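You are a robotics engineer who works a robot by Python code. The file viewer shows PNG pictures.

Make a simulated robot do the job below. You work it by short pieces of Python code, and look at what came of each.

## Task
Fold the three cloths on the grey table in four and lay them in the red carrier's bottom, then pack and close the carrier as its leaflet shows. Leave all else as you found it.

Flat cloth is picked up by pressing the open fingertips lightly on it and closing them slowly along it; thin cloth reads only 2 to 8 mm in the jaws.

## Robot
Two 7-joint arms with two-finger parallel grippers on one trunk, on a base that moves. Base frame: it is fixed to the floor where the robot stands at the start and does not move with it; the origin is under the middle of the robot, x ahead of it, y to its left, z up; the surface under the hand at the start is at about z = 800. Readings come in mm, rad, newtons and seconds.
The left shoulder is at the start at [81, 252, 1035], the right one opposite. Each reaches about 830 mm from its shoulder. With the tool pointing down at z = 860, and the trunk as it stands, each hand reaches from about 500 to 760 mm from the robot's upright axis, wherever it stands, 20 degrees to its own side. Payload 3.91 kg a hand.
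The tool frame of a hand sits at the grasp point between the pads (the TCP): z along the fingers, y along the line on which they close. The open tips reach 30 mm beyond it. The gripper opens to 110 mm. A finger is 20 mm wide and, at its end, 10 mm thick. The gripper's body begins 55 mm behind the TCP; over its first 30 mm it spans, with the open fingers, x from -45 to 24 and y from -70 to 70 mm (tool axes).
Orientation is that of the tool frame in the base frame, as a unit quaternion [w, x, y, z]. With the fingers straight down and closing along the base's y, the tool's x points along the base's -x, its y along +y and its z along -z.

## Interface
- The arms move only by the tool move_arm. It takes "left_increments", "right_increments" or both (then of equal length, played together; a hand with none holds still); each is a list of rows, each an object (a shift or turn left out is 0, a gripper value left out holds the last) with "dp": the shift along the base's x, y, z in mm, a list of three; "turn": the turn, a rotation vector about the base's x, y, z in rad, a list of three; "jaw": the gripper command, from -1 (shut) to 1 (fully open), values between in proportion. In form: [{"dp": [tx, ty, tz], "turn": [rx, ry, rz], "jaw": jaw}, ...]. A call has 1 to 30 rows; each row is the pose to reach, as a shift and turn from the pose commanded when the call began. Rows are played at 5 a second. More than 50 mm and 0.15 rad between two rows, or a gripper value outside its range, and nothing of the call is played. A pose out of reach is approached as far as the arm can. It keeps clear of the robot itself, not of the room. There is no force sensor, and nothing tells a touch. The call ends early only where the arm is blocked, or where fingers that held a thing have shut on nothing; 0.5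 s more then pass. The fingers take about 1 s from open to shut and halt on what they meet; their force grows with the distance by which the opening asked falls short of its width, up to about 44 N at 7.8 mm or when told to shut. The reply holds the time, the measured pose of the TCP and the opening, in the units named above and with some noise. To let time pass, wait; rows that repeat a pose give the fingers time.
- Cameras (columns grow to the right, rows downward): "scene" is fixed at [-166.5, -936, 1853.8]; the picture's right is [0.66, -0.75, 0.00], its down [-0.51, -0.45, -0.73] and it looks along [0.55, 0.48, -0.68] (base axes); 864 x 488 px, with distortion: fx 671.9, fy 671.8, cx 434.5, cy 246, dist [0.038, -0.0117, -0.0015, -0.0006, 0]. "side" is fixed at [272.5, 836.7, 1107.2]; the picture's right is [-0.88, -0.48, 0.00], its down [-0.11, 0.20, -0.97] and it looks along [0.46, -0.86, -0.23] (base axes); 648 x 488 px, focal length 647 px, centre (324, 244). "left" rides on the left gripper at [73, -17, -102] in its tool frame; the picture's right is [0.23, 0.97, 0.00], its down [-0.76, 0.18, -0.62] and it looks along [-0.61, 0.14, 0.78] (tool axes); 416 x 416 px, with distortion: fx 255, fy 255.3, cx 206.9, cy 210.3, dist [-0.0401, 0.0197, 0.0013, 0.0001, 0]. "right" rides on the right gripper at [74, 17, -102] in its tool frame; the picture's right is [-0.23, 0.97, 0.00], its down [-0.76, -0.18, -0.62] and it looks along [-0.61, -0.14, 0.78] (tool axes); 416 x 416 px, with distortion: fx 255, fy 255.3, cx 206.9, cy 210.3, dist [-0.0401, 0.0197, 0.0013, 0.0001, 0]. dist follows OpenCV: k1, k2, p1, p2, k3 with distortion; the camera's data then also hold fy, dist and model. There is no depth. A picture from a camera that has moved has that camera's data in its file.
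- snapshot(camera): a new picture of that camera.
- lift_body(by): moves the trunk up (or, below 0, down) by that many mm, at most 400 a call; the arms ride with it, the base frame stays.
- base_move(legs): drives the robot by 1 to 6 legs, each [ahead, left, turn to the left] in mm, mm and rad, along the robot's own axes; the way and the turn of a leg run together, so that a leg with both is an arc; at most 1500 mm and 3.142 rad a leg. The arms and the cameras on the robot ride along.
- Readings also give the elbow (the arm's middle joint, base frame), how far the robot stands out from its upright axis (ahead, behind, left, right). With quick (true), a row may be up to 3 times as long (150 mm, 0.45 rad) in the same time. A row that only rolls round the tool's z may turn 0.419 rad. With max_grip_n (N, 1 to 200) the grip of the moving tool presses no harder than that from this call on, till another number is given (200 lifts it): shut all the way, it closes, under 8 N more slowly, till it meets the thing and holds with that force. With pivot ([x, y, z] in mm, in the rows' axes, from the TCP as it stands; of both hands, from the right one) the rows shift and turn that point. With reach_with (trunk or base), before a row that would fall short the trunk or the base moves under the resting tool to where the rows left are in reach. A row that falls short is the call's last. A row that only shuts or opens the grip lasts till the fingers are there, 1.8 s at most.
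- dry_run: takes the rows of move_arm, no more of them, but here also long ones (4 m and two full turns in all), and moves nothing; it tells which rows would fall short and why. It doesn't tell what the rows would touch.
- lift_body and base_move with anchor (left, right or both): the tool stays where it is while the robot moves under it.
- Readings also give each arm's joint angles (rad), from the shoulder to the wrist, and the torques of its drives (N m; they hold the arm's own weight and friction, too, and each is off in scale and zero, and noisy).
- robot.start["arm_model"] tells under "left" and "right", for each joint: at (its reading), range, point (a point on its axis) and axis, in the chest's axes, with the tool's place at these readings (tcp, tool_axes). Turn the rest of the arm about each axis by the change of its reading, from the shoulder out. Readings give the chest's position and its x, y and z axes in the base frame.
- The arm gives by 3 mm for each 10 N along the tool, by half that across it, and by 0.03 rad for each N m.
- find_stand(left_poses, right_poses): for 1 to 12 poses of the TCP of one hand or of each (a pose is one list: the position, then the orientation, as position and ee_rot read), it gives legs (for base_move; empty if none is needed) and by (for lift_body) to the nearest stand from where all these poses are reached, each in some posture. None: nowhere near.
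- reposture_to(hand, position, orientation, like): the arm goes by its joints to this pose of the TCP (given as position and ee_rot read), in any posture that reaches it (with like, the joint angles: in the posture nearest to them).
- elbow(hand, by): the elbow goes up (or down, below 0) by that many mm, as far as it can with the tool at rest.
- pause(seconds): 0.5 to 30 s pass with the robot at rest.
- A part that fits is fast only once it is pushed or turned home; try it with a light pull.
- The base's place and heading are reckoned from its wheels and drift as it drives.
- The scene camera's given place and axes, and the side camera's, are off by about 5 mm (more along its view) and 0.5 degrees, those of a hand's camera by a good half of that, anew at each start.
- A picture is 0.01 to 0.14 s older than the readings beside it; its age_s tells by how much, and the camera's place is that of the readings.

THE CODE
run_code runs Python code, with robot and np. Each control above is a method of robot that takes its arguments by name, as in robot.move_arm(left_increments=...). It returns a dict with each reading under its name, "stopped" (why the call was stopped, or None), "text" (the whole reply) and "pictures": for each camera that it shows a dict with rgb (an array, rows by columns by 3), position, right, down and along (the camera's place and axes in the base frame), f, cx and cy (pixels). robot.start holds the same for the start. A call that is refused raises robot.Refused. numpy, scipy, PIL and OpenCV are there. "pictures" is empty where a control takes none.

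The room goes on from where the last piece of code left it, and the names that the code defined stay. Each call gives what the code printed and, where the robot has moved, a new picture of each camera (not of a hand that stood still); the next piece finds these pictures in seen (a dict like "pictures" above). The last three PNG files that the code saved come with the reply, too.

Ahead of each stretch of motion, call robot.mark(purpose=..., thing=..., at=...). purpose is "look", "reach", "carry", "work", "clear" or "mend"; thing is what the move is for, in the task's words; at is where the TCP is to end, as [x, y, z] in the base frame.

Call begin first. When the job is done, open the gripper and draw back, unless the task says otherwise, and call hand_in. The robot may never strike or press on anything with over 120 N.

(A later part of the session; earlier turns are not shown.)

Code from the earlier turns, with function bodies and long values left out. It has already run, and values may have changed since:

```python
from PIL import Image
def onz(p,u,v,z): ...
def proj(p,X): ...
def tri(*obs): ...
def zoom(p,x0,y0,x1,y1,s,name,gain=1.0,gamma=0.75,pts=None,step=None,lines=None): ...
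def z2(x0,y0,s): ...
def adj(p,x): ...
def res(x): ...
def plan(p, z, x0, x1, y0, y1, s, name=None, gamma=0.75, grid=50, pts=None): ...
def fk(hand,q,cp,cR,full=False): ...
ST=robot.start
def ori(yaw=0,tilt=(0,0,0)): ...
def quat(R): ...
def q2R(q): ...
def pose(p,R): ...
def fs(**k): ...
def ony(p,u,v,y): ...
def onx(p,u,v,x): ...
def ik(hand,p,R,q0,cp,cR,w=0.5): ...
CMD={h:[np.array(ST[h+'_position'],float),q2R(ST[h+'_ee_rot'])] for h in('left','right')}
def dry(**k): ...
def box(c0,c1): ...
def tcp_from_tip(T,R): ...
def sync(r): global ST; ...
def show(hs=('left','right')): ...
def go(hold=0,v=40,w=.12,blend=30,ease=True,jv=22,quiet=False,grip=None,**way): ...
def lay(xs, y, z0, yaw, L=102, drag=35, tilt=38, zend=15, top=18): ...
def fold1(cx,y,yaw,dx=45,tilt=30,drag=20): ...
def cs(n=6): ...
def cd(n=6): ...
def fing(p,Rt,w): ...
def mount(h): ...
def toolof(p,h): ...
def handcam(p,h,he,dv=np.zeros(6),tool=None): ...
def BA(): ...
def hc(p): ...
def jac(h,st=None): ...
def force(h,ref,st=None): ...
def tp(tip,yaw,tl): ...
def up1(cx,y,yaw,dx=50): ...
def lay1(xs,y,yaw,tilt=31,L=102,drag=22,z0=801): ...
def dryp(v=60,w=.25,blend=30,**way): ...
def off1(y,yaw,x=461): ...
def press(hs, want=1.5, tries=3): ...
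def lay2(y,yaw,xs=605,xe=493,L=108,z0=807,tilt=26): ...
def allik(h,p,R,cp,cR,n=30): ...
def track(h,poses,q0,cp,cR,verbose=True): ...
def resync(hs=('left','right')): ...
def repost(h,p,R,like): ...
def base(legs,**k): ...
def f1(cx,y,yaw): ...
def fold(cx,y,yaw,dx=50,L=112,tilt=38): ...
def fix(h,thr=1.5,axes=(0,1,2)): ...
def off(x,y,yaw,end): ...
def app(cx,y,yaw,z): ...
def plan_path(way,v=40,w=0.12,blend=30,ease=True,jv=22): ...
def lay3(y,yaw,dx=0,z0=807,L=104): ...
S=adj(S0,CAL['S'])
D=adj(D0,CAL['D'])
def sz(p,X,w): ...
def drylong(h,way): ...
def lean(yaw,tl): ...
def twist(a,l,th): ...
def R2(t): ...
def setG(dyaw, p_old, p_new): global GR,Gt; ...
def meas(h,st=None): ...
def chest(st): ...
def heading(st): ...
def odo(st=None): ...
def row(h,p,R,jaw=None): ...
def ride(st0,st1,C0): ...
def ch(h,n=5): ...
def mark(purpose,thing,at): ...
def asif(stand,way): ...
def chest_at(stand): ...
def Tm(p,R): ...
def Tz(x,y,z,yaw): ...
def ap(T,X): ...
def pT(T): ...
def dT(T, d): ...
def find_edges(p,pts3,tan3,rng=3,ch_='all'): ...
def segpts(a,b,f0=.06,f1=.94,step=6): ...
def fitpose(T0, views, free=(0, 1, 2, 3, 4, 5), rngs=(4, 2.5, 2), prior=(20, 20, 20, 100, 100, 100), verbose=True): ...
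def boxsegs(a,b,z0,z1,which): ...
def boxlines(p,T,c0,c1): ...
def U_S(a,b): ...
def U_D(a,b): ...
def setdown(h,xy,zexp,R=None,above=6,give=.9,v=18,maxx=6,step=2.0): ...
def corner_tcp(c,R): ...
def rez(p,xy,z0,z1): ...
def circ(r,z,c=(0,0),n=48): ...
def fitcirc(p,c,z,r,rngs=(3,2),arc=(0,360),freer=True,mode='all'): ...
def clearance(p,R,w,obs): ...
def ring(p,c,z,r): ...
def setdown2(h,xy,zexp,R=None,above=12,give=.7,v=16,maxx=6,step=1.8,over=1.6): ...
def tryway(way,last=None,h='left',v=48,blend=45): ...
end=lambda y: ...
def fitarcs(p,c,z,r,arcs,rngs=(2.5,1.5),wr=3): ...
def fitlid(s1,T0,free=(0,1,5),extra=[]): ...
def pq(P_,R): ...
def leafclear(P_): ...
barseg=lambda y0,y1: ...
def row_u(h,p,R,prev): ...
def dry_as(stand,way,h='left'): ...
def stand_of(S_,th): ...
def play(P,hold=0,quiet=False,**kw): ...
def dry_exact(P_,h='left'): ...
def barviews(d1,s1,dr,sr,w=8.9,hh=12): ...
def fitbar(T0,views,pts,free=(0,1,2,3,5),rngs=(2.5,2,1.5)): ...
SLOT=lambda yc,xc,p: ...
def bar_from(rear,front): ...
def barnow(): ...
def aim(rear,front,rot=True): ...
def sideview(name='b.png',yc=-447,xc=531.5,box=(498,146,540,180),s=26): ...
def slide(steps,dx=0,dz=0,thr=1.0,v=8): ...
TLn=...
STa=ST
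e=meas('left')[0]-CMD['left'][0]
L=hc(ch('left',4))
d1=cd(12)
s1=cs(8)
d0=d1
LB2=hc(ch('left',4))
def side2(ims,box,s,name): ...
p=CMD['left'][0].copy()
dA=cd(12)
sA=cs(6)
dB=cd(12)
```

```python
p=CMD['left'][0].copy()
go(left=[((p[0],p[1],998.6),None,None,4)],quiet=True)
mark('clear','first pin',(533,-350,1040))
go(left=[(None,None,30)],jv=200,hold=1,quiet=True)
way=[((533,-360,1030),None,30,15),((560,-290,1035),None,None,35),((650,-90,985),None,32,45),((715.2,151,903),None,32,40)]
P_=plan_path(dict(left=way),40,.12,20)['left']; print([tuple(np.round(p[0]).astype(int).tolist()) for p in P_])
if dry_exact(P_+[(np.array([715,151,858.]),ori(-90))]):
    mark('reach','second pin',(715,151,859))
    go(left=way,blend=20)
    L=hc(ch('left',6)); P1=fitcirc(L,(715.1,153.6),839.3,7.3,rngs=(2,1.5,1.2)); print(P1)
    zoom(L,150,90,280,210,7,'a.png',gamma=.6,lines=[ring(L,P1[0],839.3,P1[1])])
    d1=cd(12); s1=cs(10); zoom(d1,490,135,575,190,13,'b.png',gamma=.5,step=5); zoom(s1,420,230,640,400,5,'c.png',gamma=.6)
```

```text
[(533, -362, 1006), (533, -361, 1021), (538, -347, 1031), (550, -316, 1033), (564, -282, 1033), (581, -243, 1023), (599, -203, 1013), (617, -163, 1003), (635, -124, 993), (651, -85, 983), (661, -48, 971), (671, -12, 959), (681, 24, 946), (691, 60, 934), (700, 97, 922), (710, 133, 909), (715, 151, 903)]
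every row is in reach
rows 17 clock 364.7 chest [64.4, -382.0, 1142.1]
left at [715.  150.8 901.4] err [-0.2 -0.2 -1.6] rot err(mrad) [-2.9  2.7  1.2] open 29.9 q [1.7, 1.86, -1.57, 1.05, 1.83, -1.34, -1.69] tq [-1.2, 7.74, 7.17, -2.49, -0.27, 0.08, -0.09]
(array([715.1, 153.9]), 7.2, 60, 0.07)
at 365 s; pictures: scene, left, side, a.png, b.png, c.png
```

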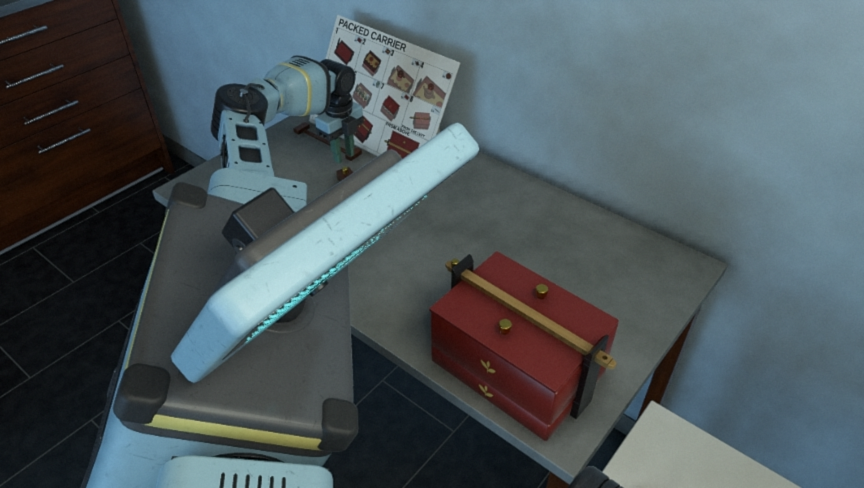

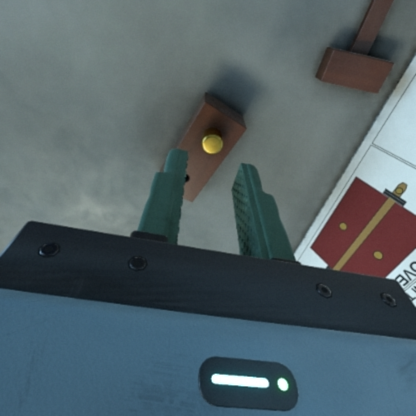

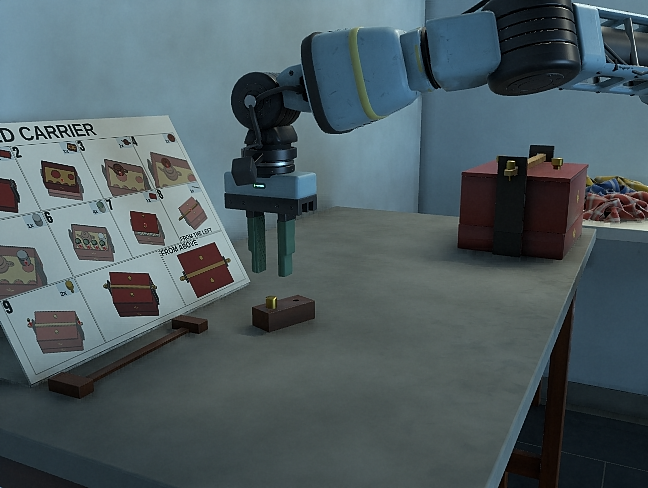

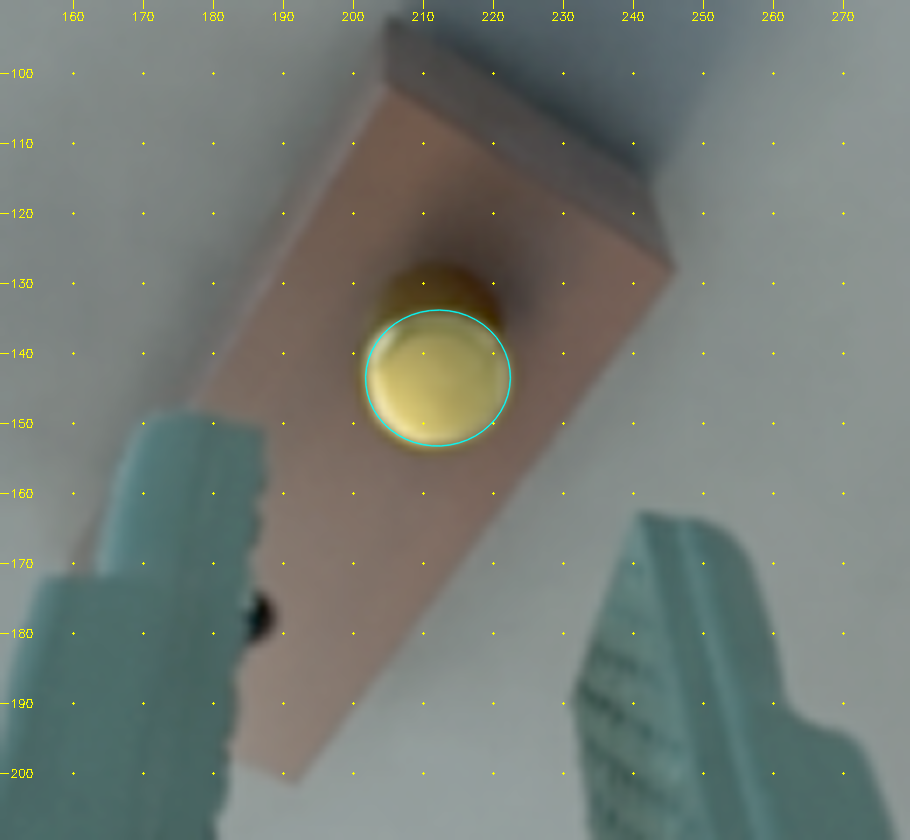

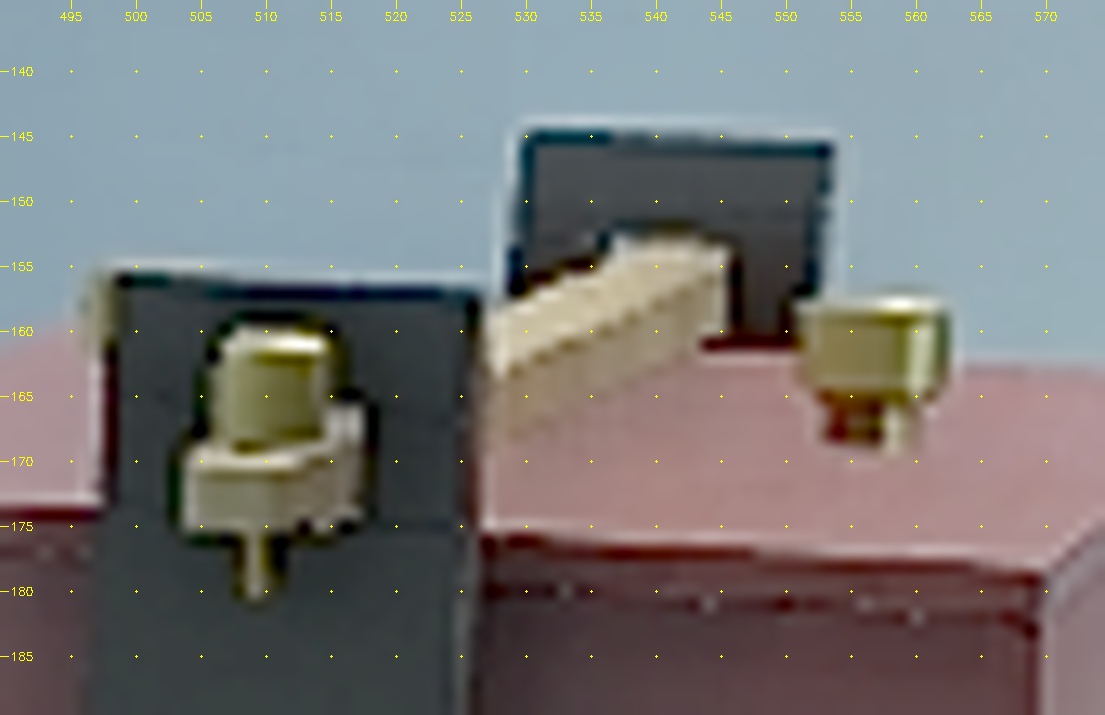

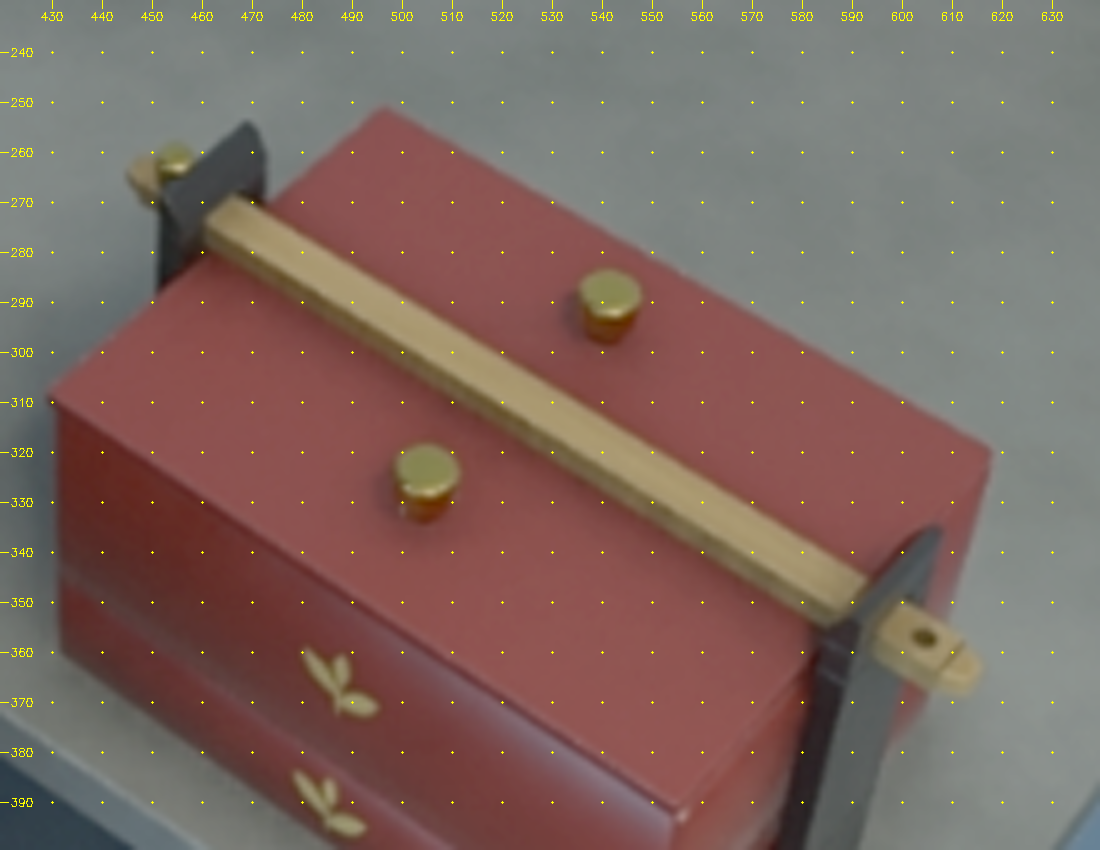

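```python
print('right hole',onz(s1,604.4,357.1,965.7))
c=P1[0]
go(left=[((c[0]+.3,c[1]-2.7,861.3),None,30)],v=18,quiet=True)
go(left=[(None,None,0)],jv=200,grip=200,hold=2)
zg=meas('left')[0][2]
if 11<ST['left_gripper_width']<15:
    mark('carry','second pin',(531,-691,1000))
    p=CMD['left'][0].copy()
    way=[(p+[0,0,12],None,None,6),(p+[0,0,42],None,None,12),((700,60,960),None,None,35),((640,-250,1055),None,None,45),((575,-560,1062),None,None,45),((532,-690,1060),None,None,30),((532,-690,1051),None,None,10)]
    P_=plan_path(dict(left=way),40,.12,12)['left']; print(len(P_),[tuple(np.round(q[0]).astype(int).tolist()) for q in P_])
    if dry_as(None,[(q[0],q[1]) for q in P_[2::2]]+[(np.array([532,-690,998.]),ori(-90))]).startswith('every'):
        go(left=way,blend=12)
        L=hc(ch('left',8)); LH2=L; s1=cs(10)
        zoom(L,170,100,260,200,10,'a.png',gamma=.5,step=5); zoom(s1,575,305,645,375,13,'c.png',gamma=.55,step=5)
```

```text
right hole [ 531.5 -688.8  965.7]
rows 3 clock 366.8 chest [64.4, -381.9, 1142.1]
left at [715.2 150.1 859.1] err [-0.2 -1.1 -2.2] rot err(mrad) [-1.5  4.2  1.2] open 12.9 q [1.7, 1.81, -1.71, 1.02, 1.91, -1.22, -1.71] tq [-0.29, 6.94, 6.34, -3.24, -0.23, 0.04, -0.12]
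29 [(715, 151, 864), (715, 151, 870), (715, 151, 879), (715, 151, 890), (715, 150, 902), (711, 125, 920), (706, 96, 937), (701, 67, 955), (694, 29, 969), (686, -12, 982), (678, -54, 995), (670, -95, 1008), (662, -137, 1020), (654, -178, 1033), (646, -220, 1046), (638, -261, 1055), (629, -305, 1056), (620, -348, 1057), (610, -391, 1058), (601, -434, 1059), (592, -477, 1060), (583, -520, 1061), (574, -562, 1062), (565, -590, 1062), (556, -618, 1061), (547, -646, 1061), (537, -674, 1060), (532, -690, 1056), (532, -690, 1051)]
rows 29 clock 373.0 chest [64.3, -381.5, 1143.4]
left at [ 532.4 -690.3 1049.2] err [ 0.4 -0.3 -1.8] rot err(mrad) [-4.3  1.3  2.6] open 12.9 q [2.15, 0.2, -1.42, 1.12, 1.6, -1.77, 0.08] tq [19.4, 0.54, 7.79, -0.4, -0.14, 0.06, -0.07]
at 373 s; pictures: scene, left, side, a.png, c.png
```

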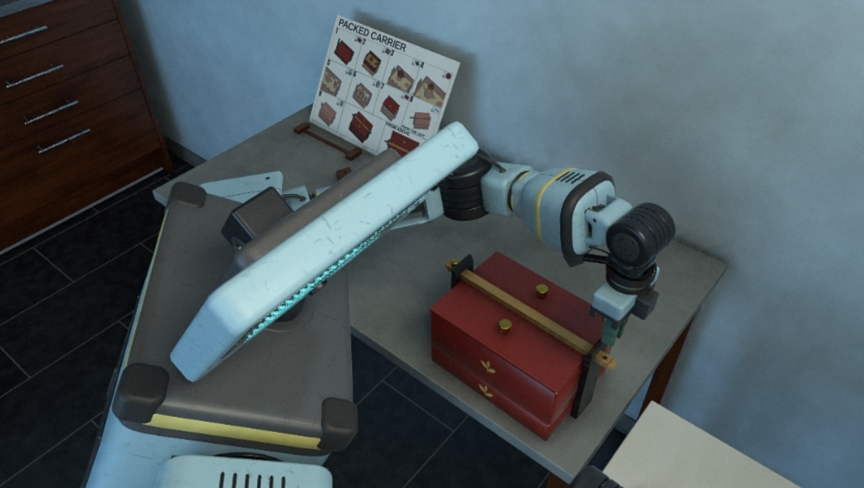

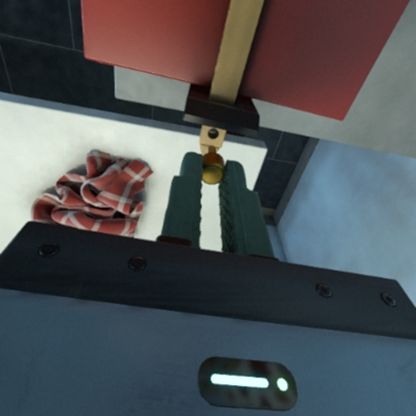

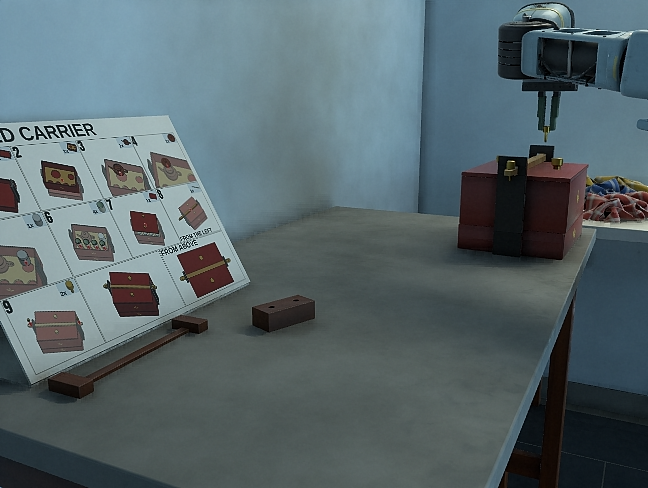

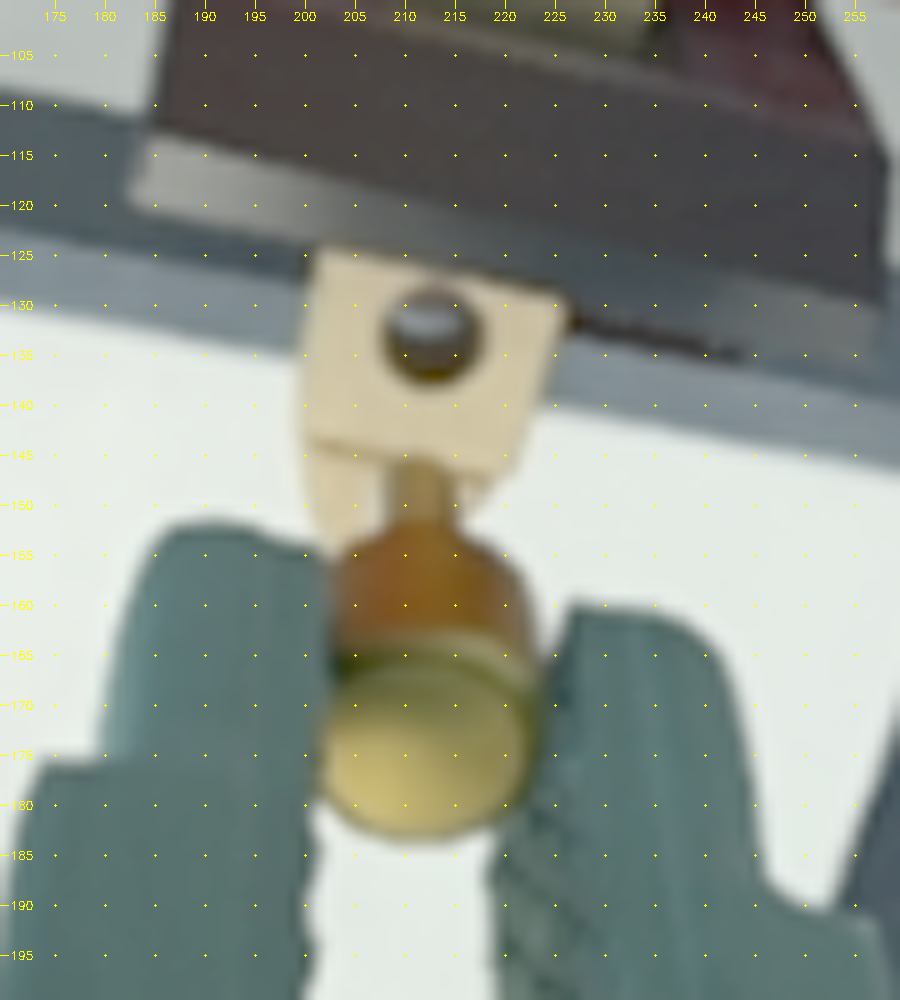

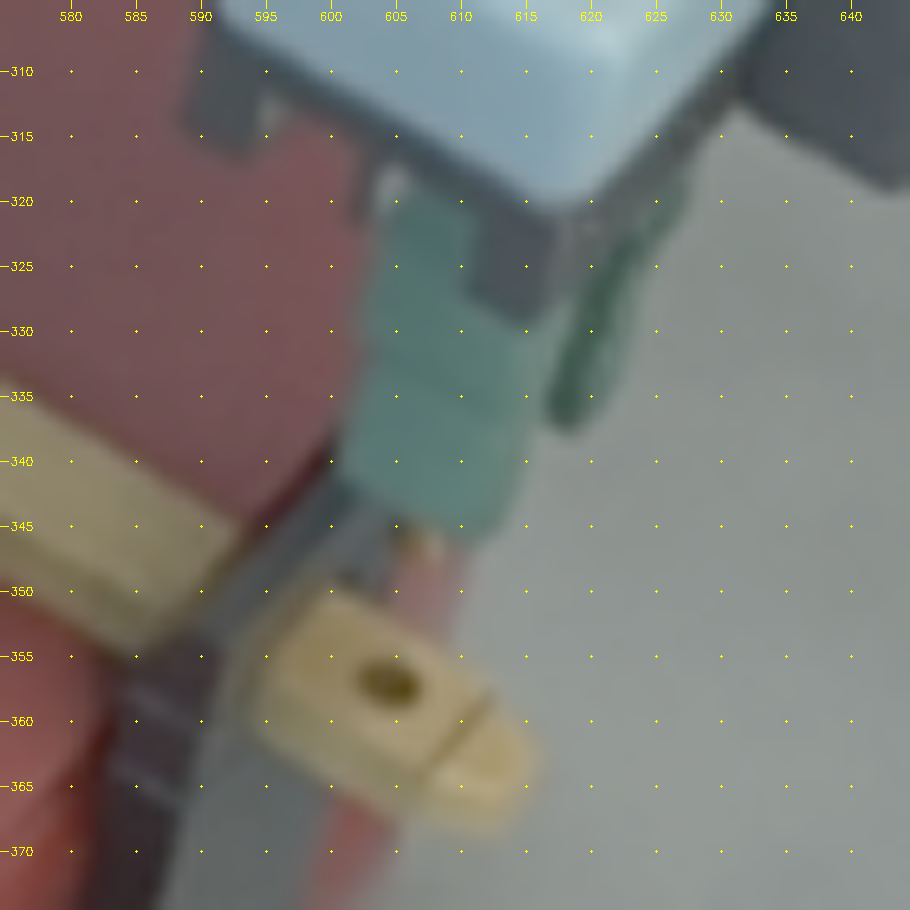

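```python
zt=L['tool'][0][2]; off=zg-826.3
tip=onz(L,211.8,147.4,zt-off-21.0); head=fitcirc(L,onz(L,211.6,174,zt-off+13)[:2],zt-off+13,7.1,rngs=(1.5,1.2)); print('tip',tip,'head',head,'tool',L['tool'][0])
for z in (965.5,967.5): print(z,fitcirc(L,onz(L,212.7,133,z)[:2],z,3.9,rngs=(1.5,1.2)))
print('upright outer top edge',onz(L,182.7,120,989),onz(L,256.7,136,989))
d1=cd(14); zoom(d1,528,112,562,162,18,'b.png',gamma=.5,step=5,pts=proj(d1,np.array([tip,[530.6,-688.5,965.7]])))
```

```text
tip [ 532.4 -686.5  995.6] head (array([ 532. , -686.5]), 7.11, 40, 0.1) tool [ 532.4 -690.6 1049.4]
965.5 (array([ 533.9, -688.5]), 3.9, 59, 0.05)
967.5 (array([ 533.6, -687.7]), 3.86, 59, 0.05)
upright outer top edge [ 510.  -675.3  989. ] [ 560.6 -674.1  989. ]
at 373 s; pictures: b.png
```

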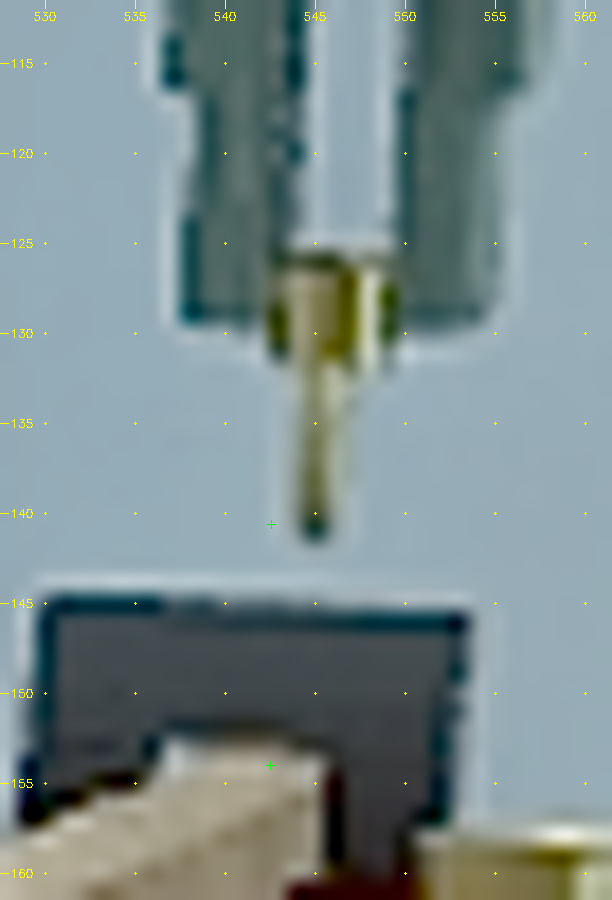

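```python
mark('work','second pin',(533,-691,1001))
STa=ST; xy=(533.2,-691.1)
go(left=[((*xy,1042),None,None,8),((*xy,1026),None,None,8),((*xy,1019.5),None,None,4)],blend=2)
e=meas('left')[0]-CMD['left'][0]
if e[2]<-.8:
    dz=setdown2('left',xy,968+off-.3,above=4,v=6,give=1.2,over=2.2,step=2); print(force('left',STa))
L=hc(ch('left',4)); s1=cs(12)
zoom(L,150,100,280,220,7,'a.png',gamma=.5,step=10); zoom(s1,575,315,645,385,13,'c.png',gamma=.55,step=5)
```

```text
rows 6 clock 374.7 chest [64.6, -382.1, 1141.2]
left at [ 532.8 -691.6 1017.8] err [-0.4 -0.5 -1.7] rot err(mrad) [-2.9  2.8  2.6] open 12.9 q [2.13, 0.22, -1.47, 1.15, 1.6, -1.71, 0.09] tq [19.35, 0.26, 7.5, -0.71, -0.17, 0.01, -0.1]
z 1000.5 err [-0.4 -0.7  0.5] e0 -1.7
left at [ 532.8 -691.8 1000.5] err [-0.4 -0.7  0.5] rot err(mrad) [-4.3  1.3  2.6] open 12.9 q [2.1, 0.22, -1.47, 1.16, 1.58, -1.69, 0.09] tq [16.5, 0.5, 6.44, -0.4, -0.18, 0.08, -0.13]
(array([-0. ,  0.2,  5.2]), 5.2)
at 376 s; pictures: scene, left, side, a.png, c.png
```

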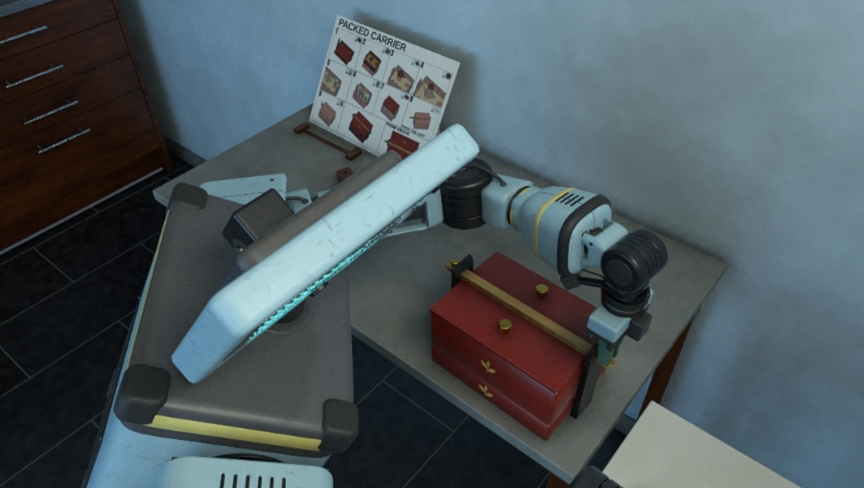

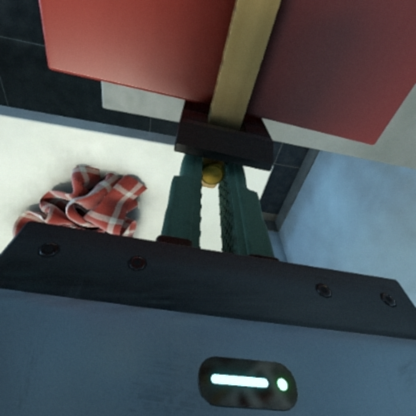

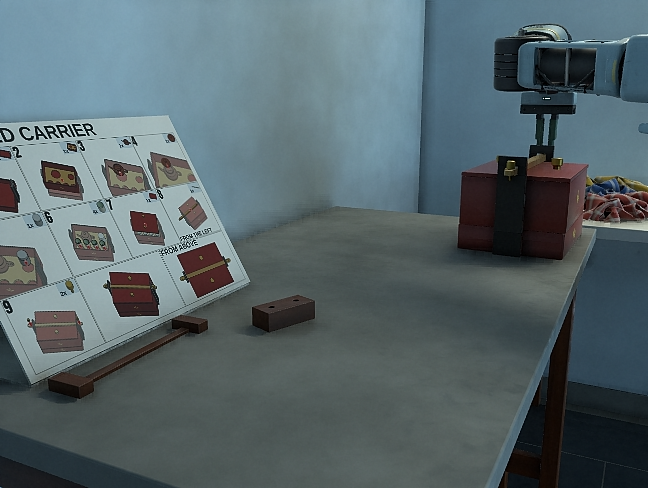

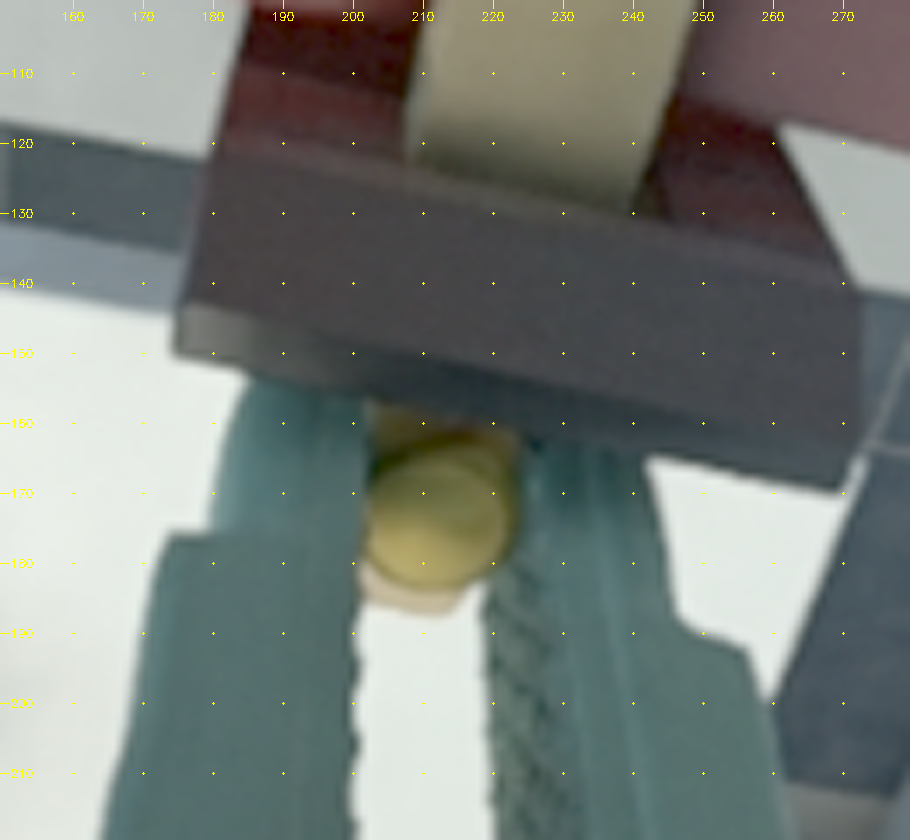

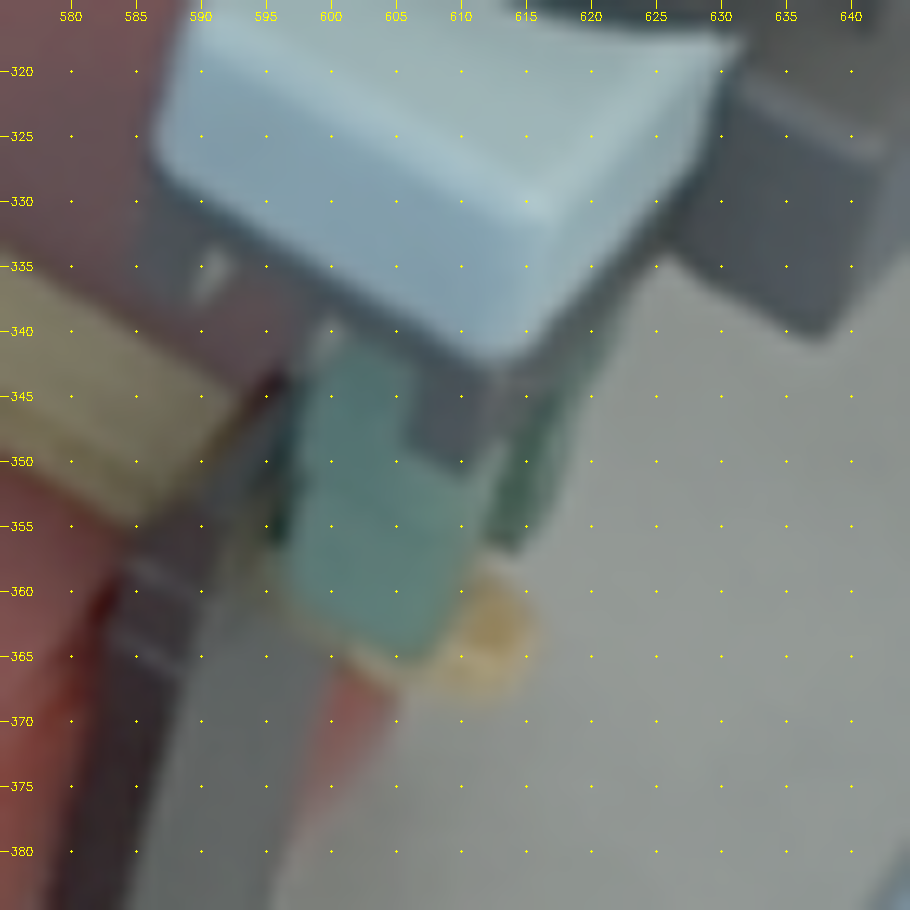

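```python
mark('clear','second pin',(620,-200,1075))
go(left=[(CMD['left'][0]+[0,0,1.6],None,30)],jv=200,hold=1,quiet=True)
way=[((533,-692,1045),None,30,16),((545,-640,1080),None,50,30),((620,-200,1075),None,100,45)]
P_=plan_path(dict(left=way),40,.12,20)['left']; print([tuple(np.round(p[0]).astype(int).tolist()) for p in P_])
if dry_exact(P_):
    go(left=way,blend=20)
s1=cs(14); d1=cd(14)
zoom(s1,420,230,640,450,5,'c.png',gamma=.6); zoom(d1,445,130,605,270,7,'b.png',gamma=.55); zoom(s1,575,325,635,385,15,'a.png',gamma=.55,step=5)
_=fitpose(TLn,[(s1,boxsegs(99.2,134,-7,0,[('tf',.03,.97),('tl',.03,.2),('tl',.85,.95)]),'red')],free=(0,1,5),rngs=(3,2))
```

```text
[(533, -691, 1009), (533, -692, 1025), (533, -690, 1041), (537, -674, 1057), (543, -650, 1073), (549, -615, 1080), (557, -571, 1079), (564, -527, 1079), (572, -484, 1078), (579, -440, 1078), (587, -396, 1077), (594, -353, 1077), (601, -309, 1076), (609, -265, 1076), (616, -222, 1075), (620, -200, 1075)]
every row is in reach
rows 16 clock 380.5 chest [64.5, -382.0, 1141.4]
left at [ 619.4 -200.7 1072.9] err [-0.6 -0.7 -2.1] rot err(mrad) [-2.7 -2.9  1.2] open 100.6 q [2.17, 1.63, -1.27, 2.03, 1.76, -1.95, -0.42] tq [4.89, -1.96, 7.57, -1.73, -0.14, 0.0, -0.08]
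fit ([530.5, -525.3, 952.0], [0.0, 0.0, 0.18]) shift [-0.   0.1  0.   0.   0.   0.1] edge residuals [(41, 0.01), (5, 0.03), (3, -0.04)]
at 381 s; pictures: scene, left, side, c.png, b.png, a.png
```

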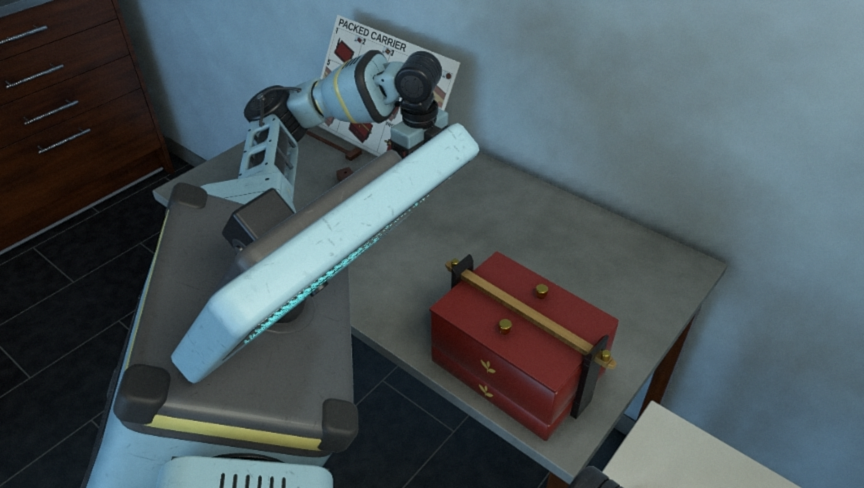

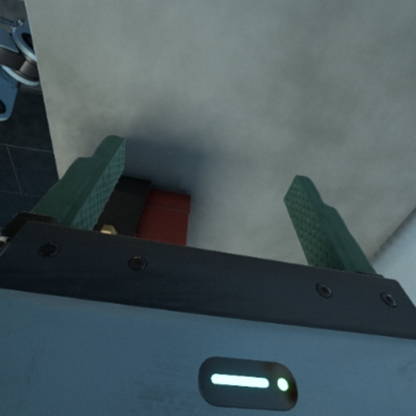

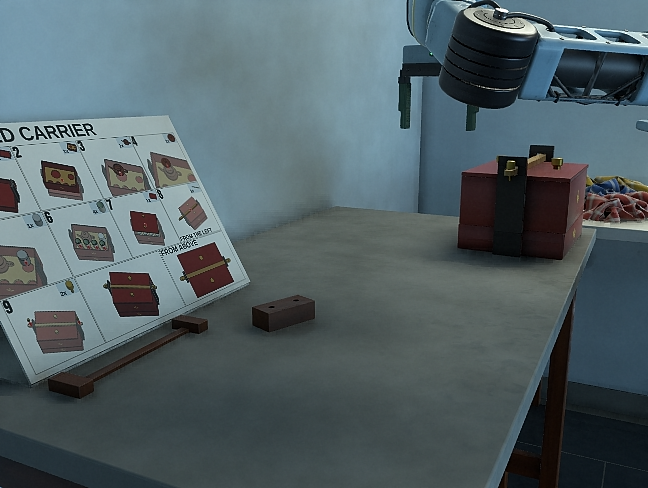

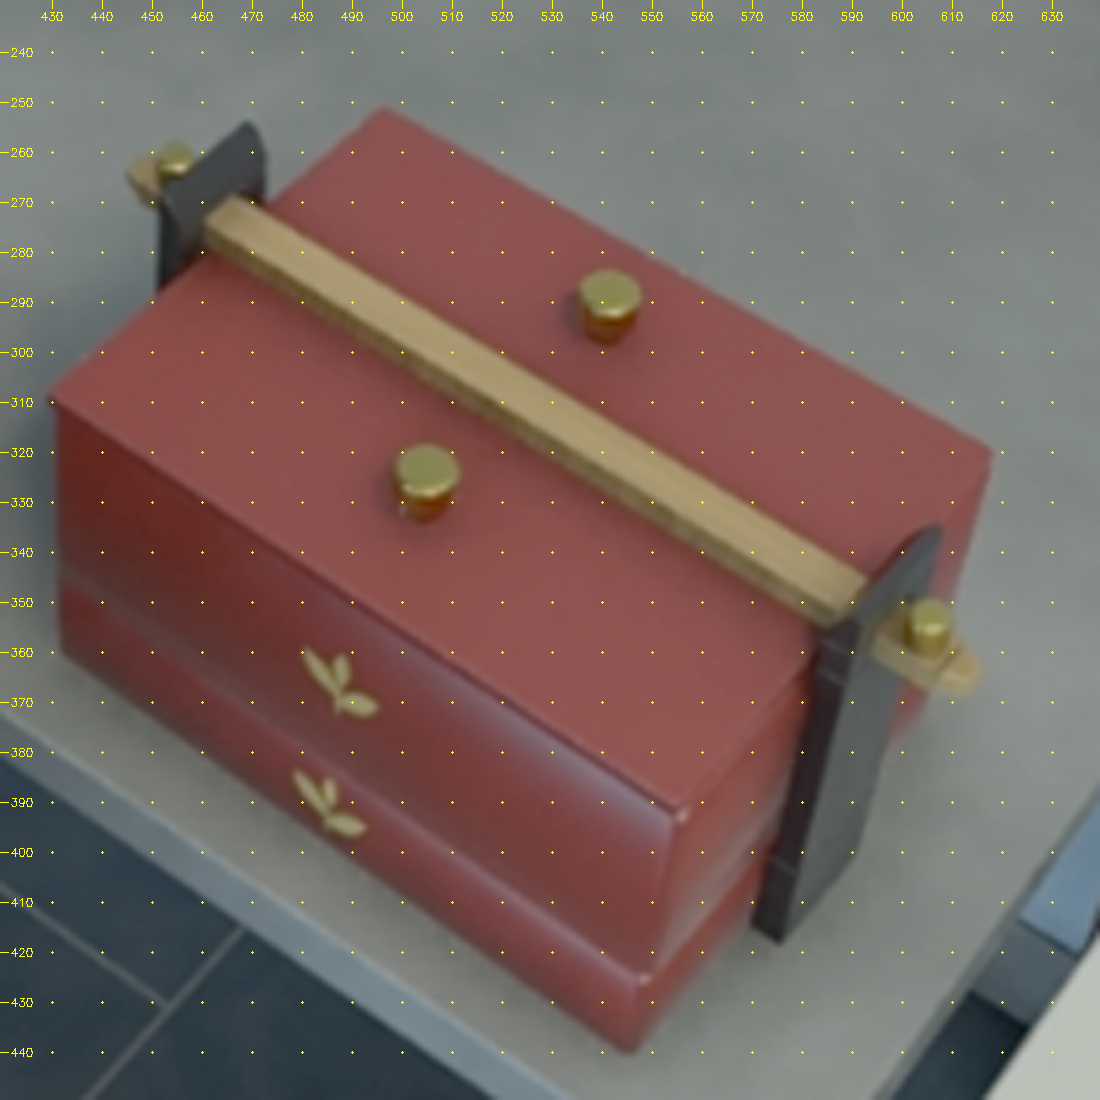

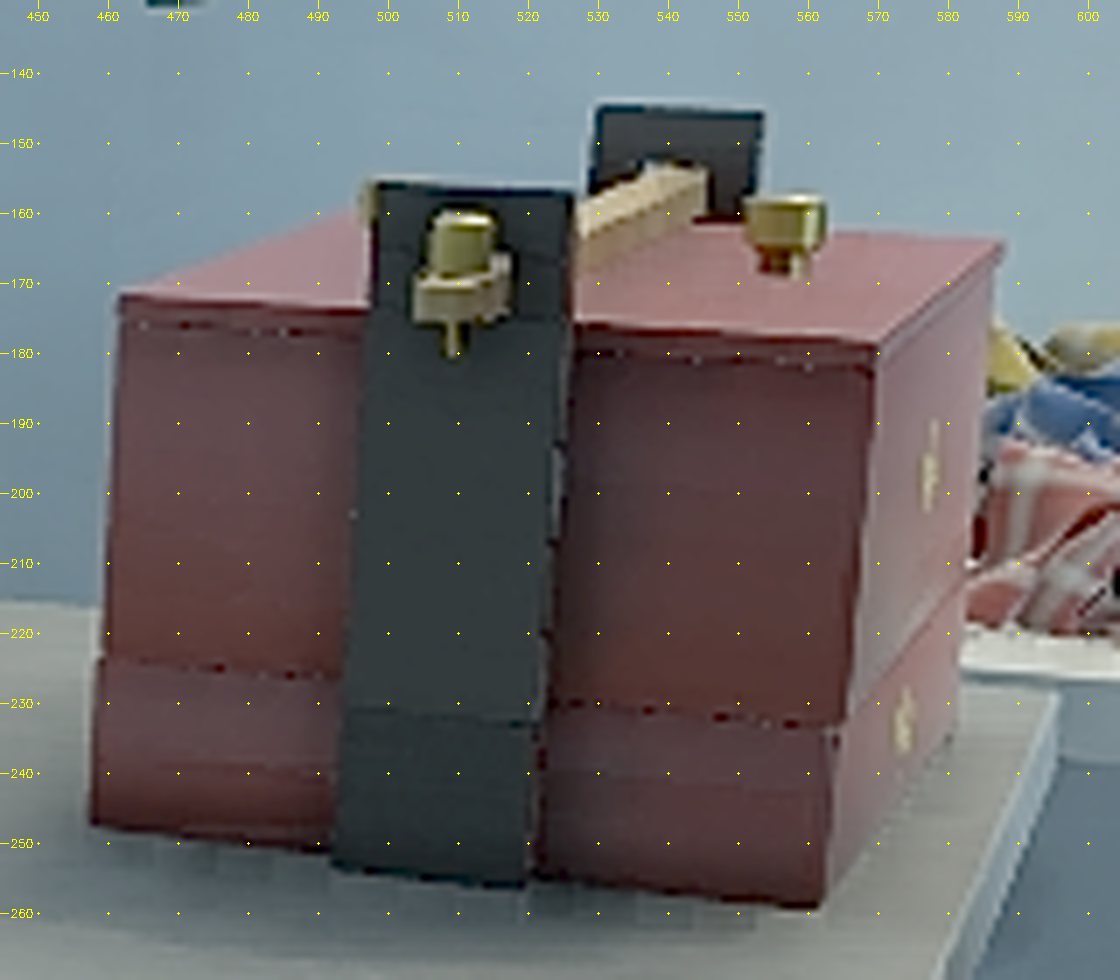

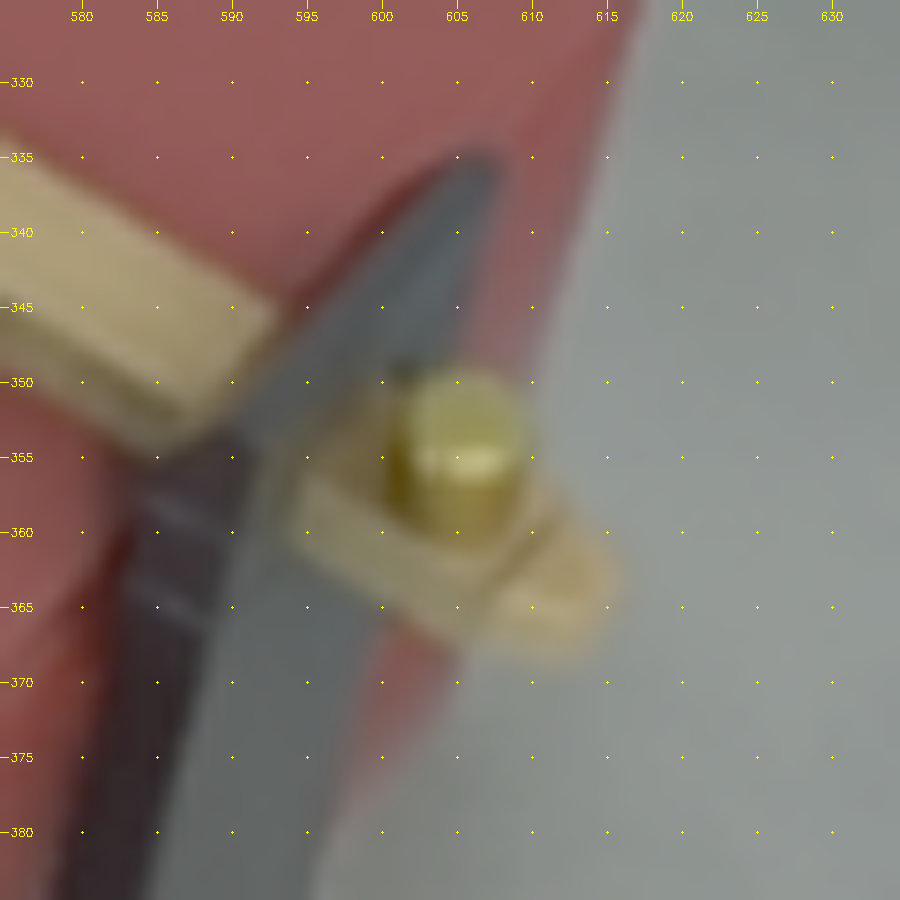

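```python
print('right pin top expected',proj(s1,np.array([[531.5,-688.8,978.9]])))
a=np.hstack([D['rgb'],d1['rgb']]); Image.fromarray(((a/255.)**.7*255).astype(np.uint8)).save('a.png')
b=np.vstack([S['rgb'],s1['rgb']]); Image.fromarray(((b/255.)**.7*255).astype(np.uint8)).save('b.png')
```

```text
right pin top expected [[605.8 352.1]]
at 381 s; pictures: a.png, b.png
```

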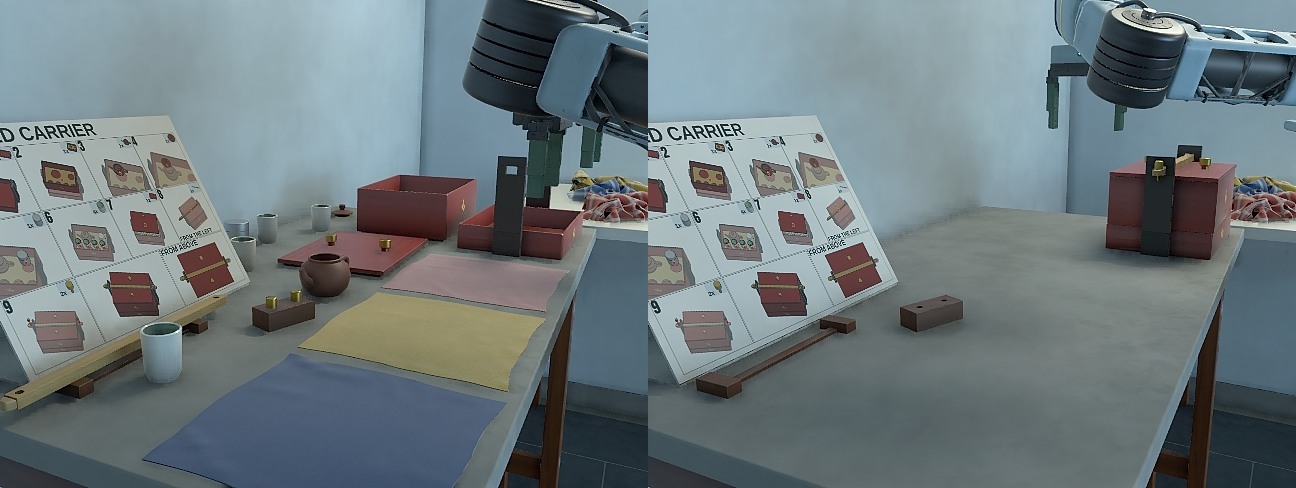

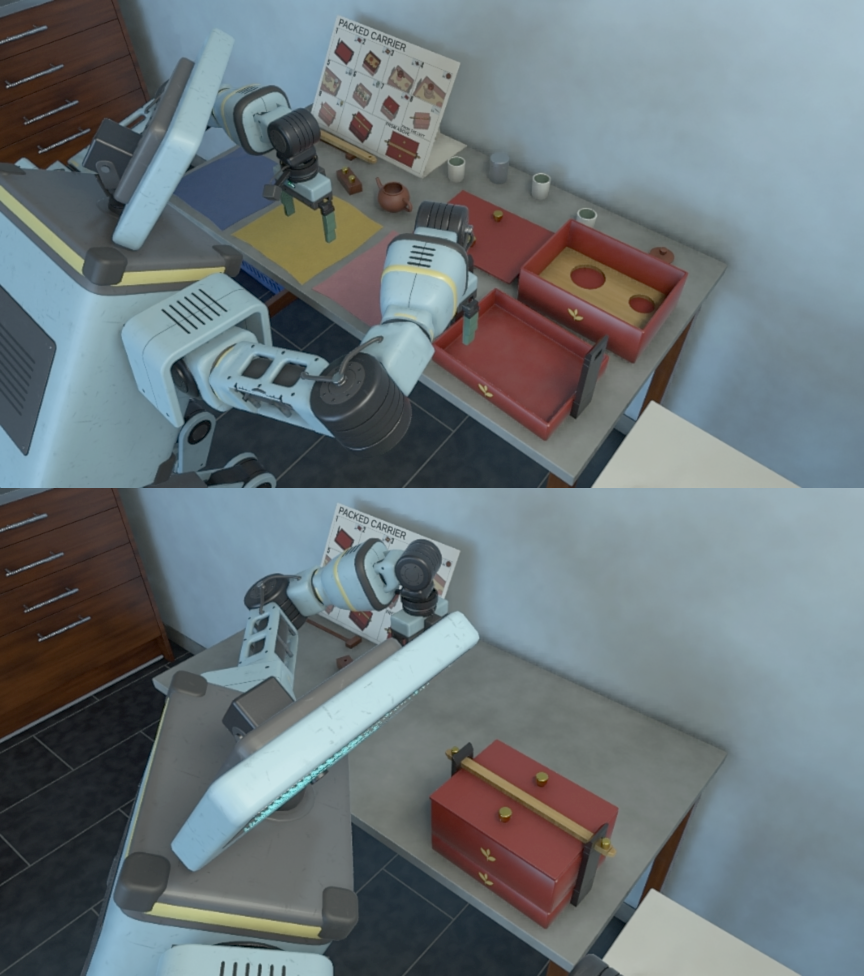

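Request:
hand_in()

```text
Handed in.
```

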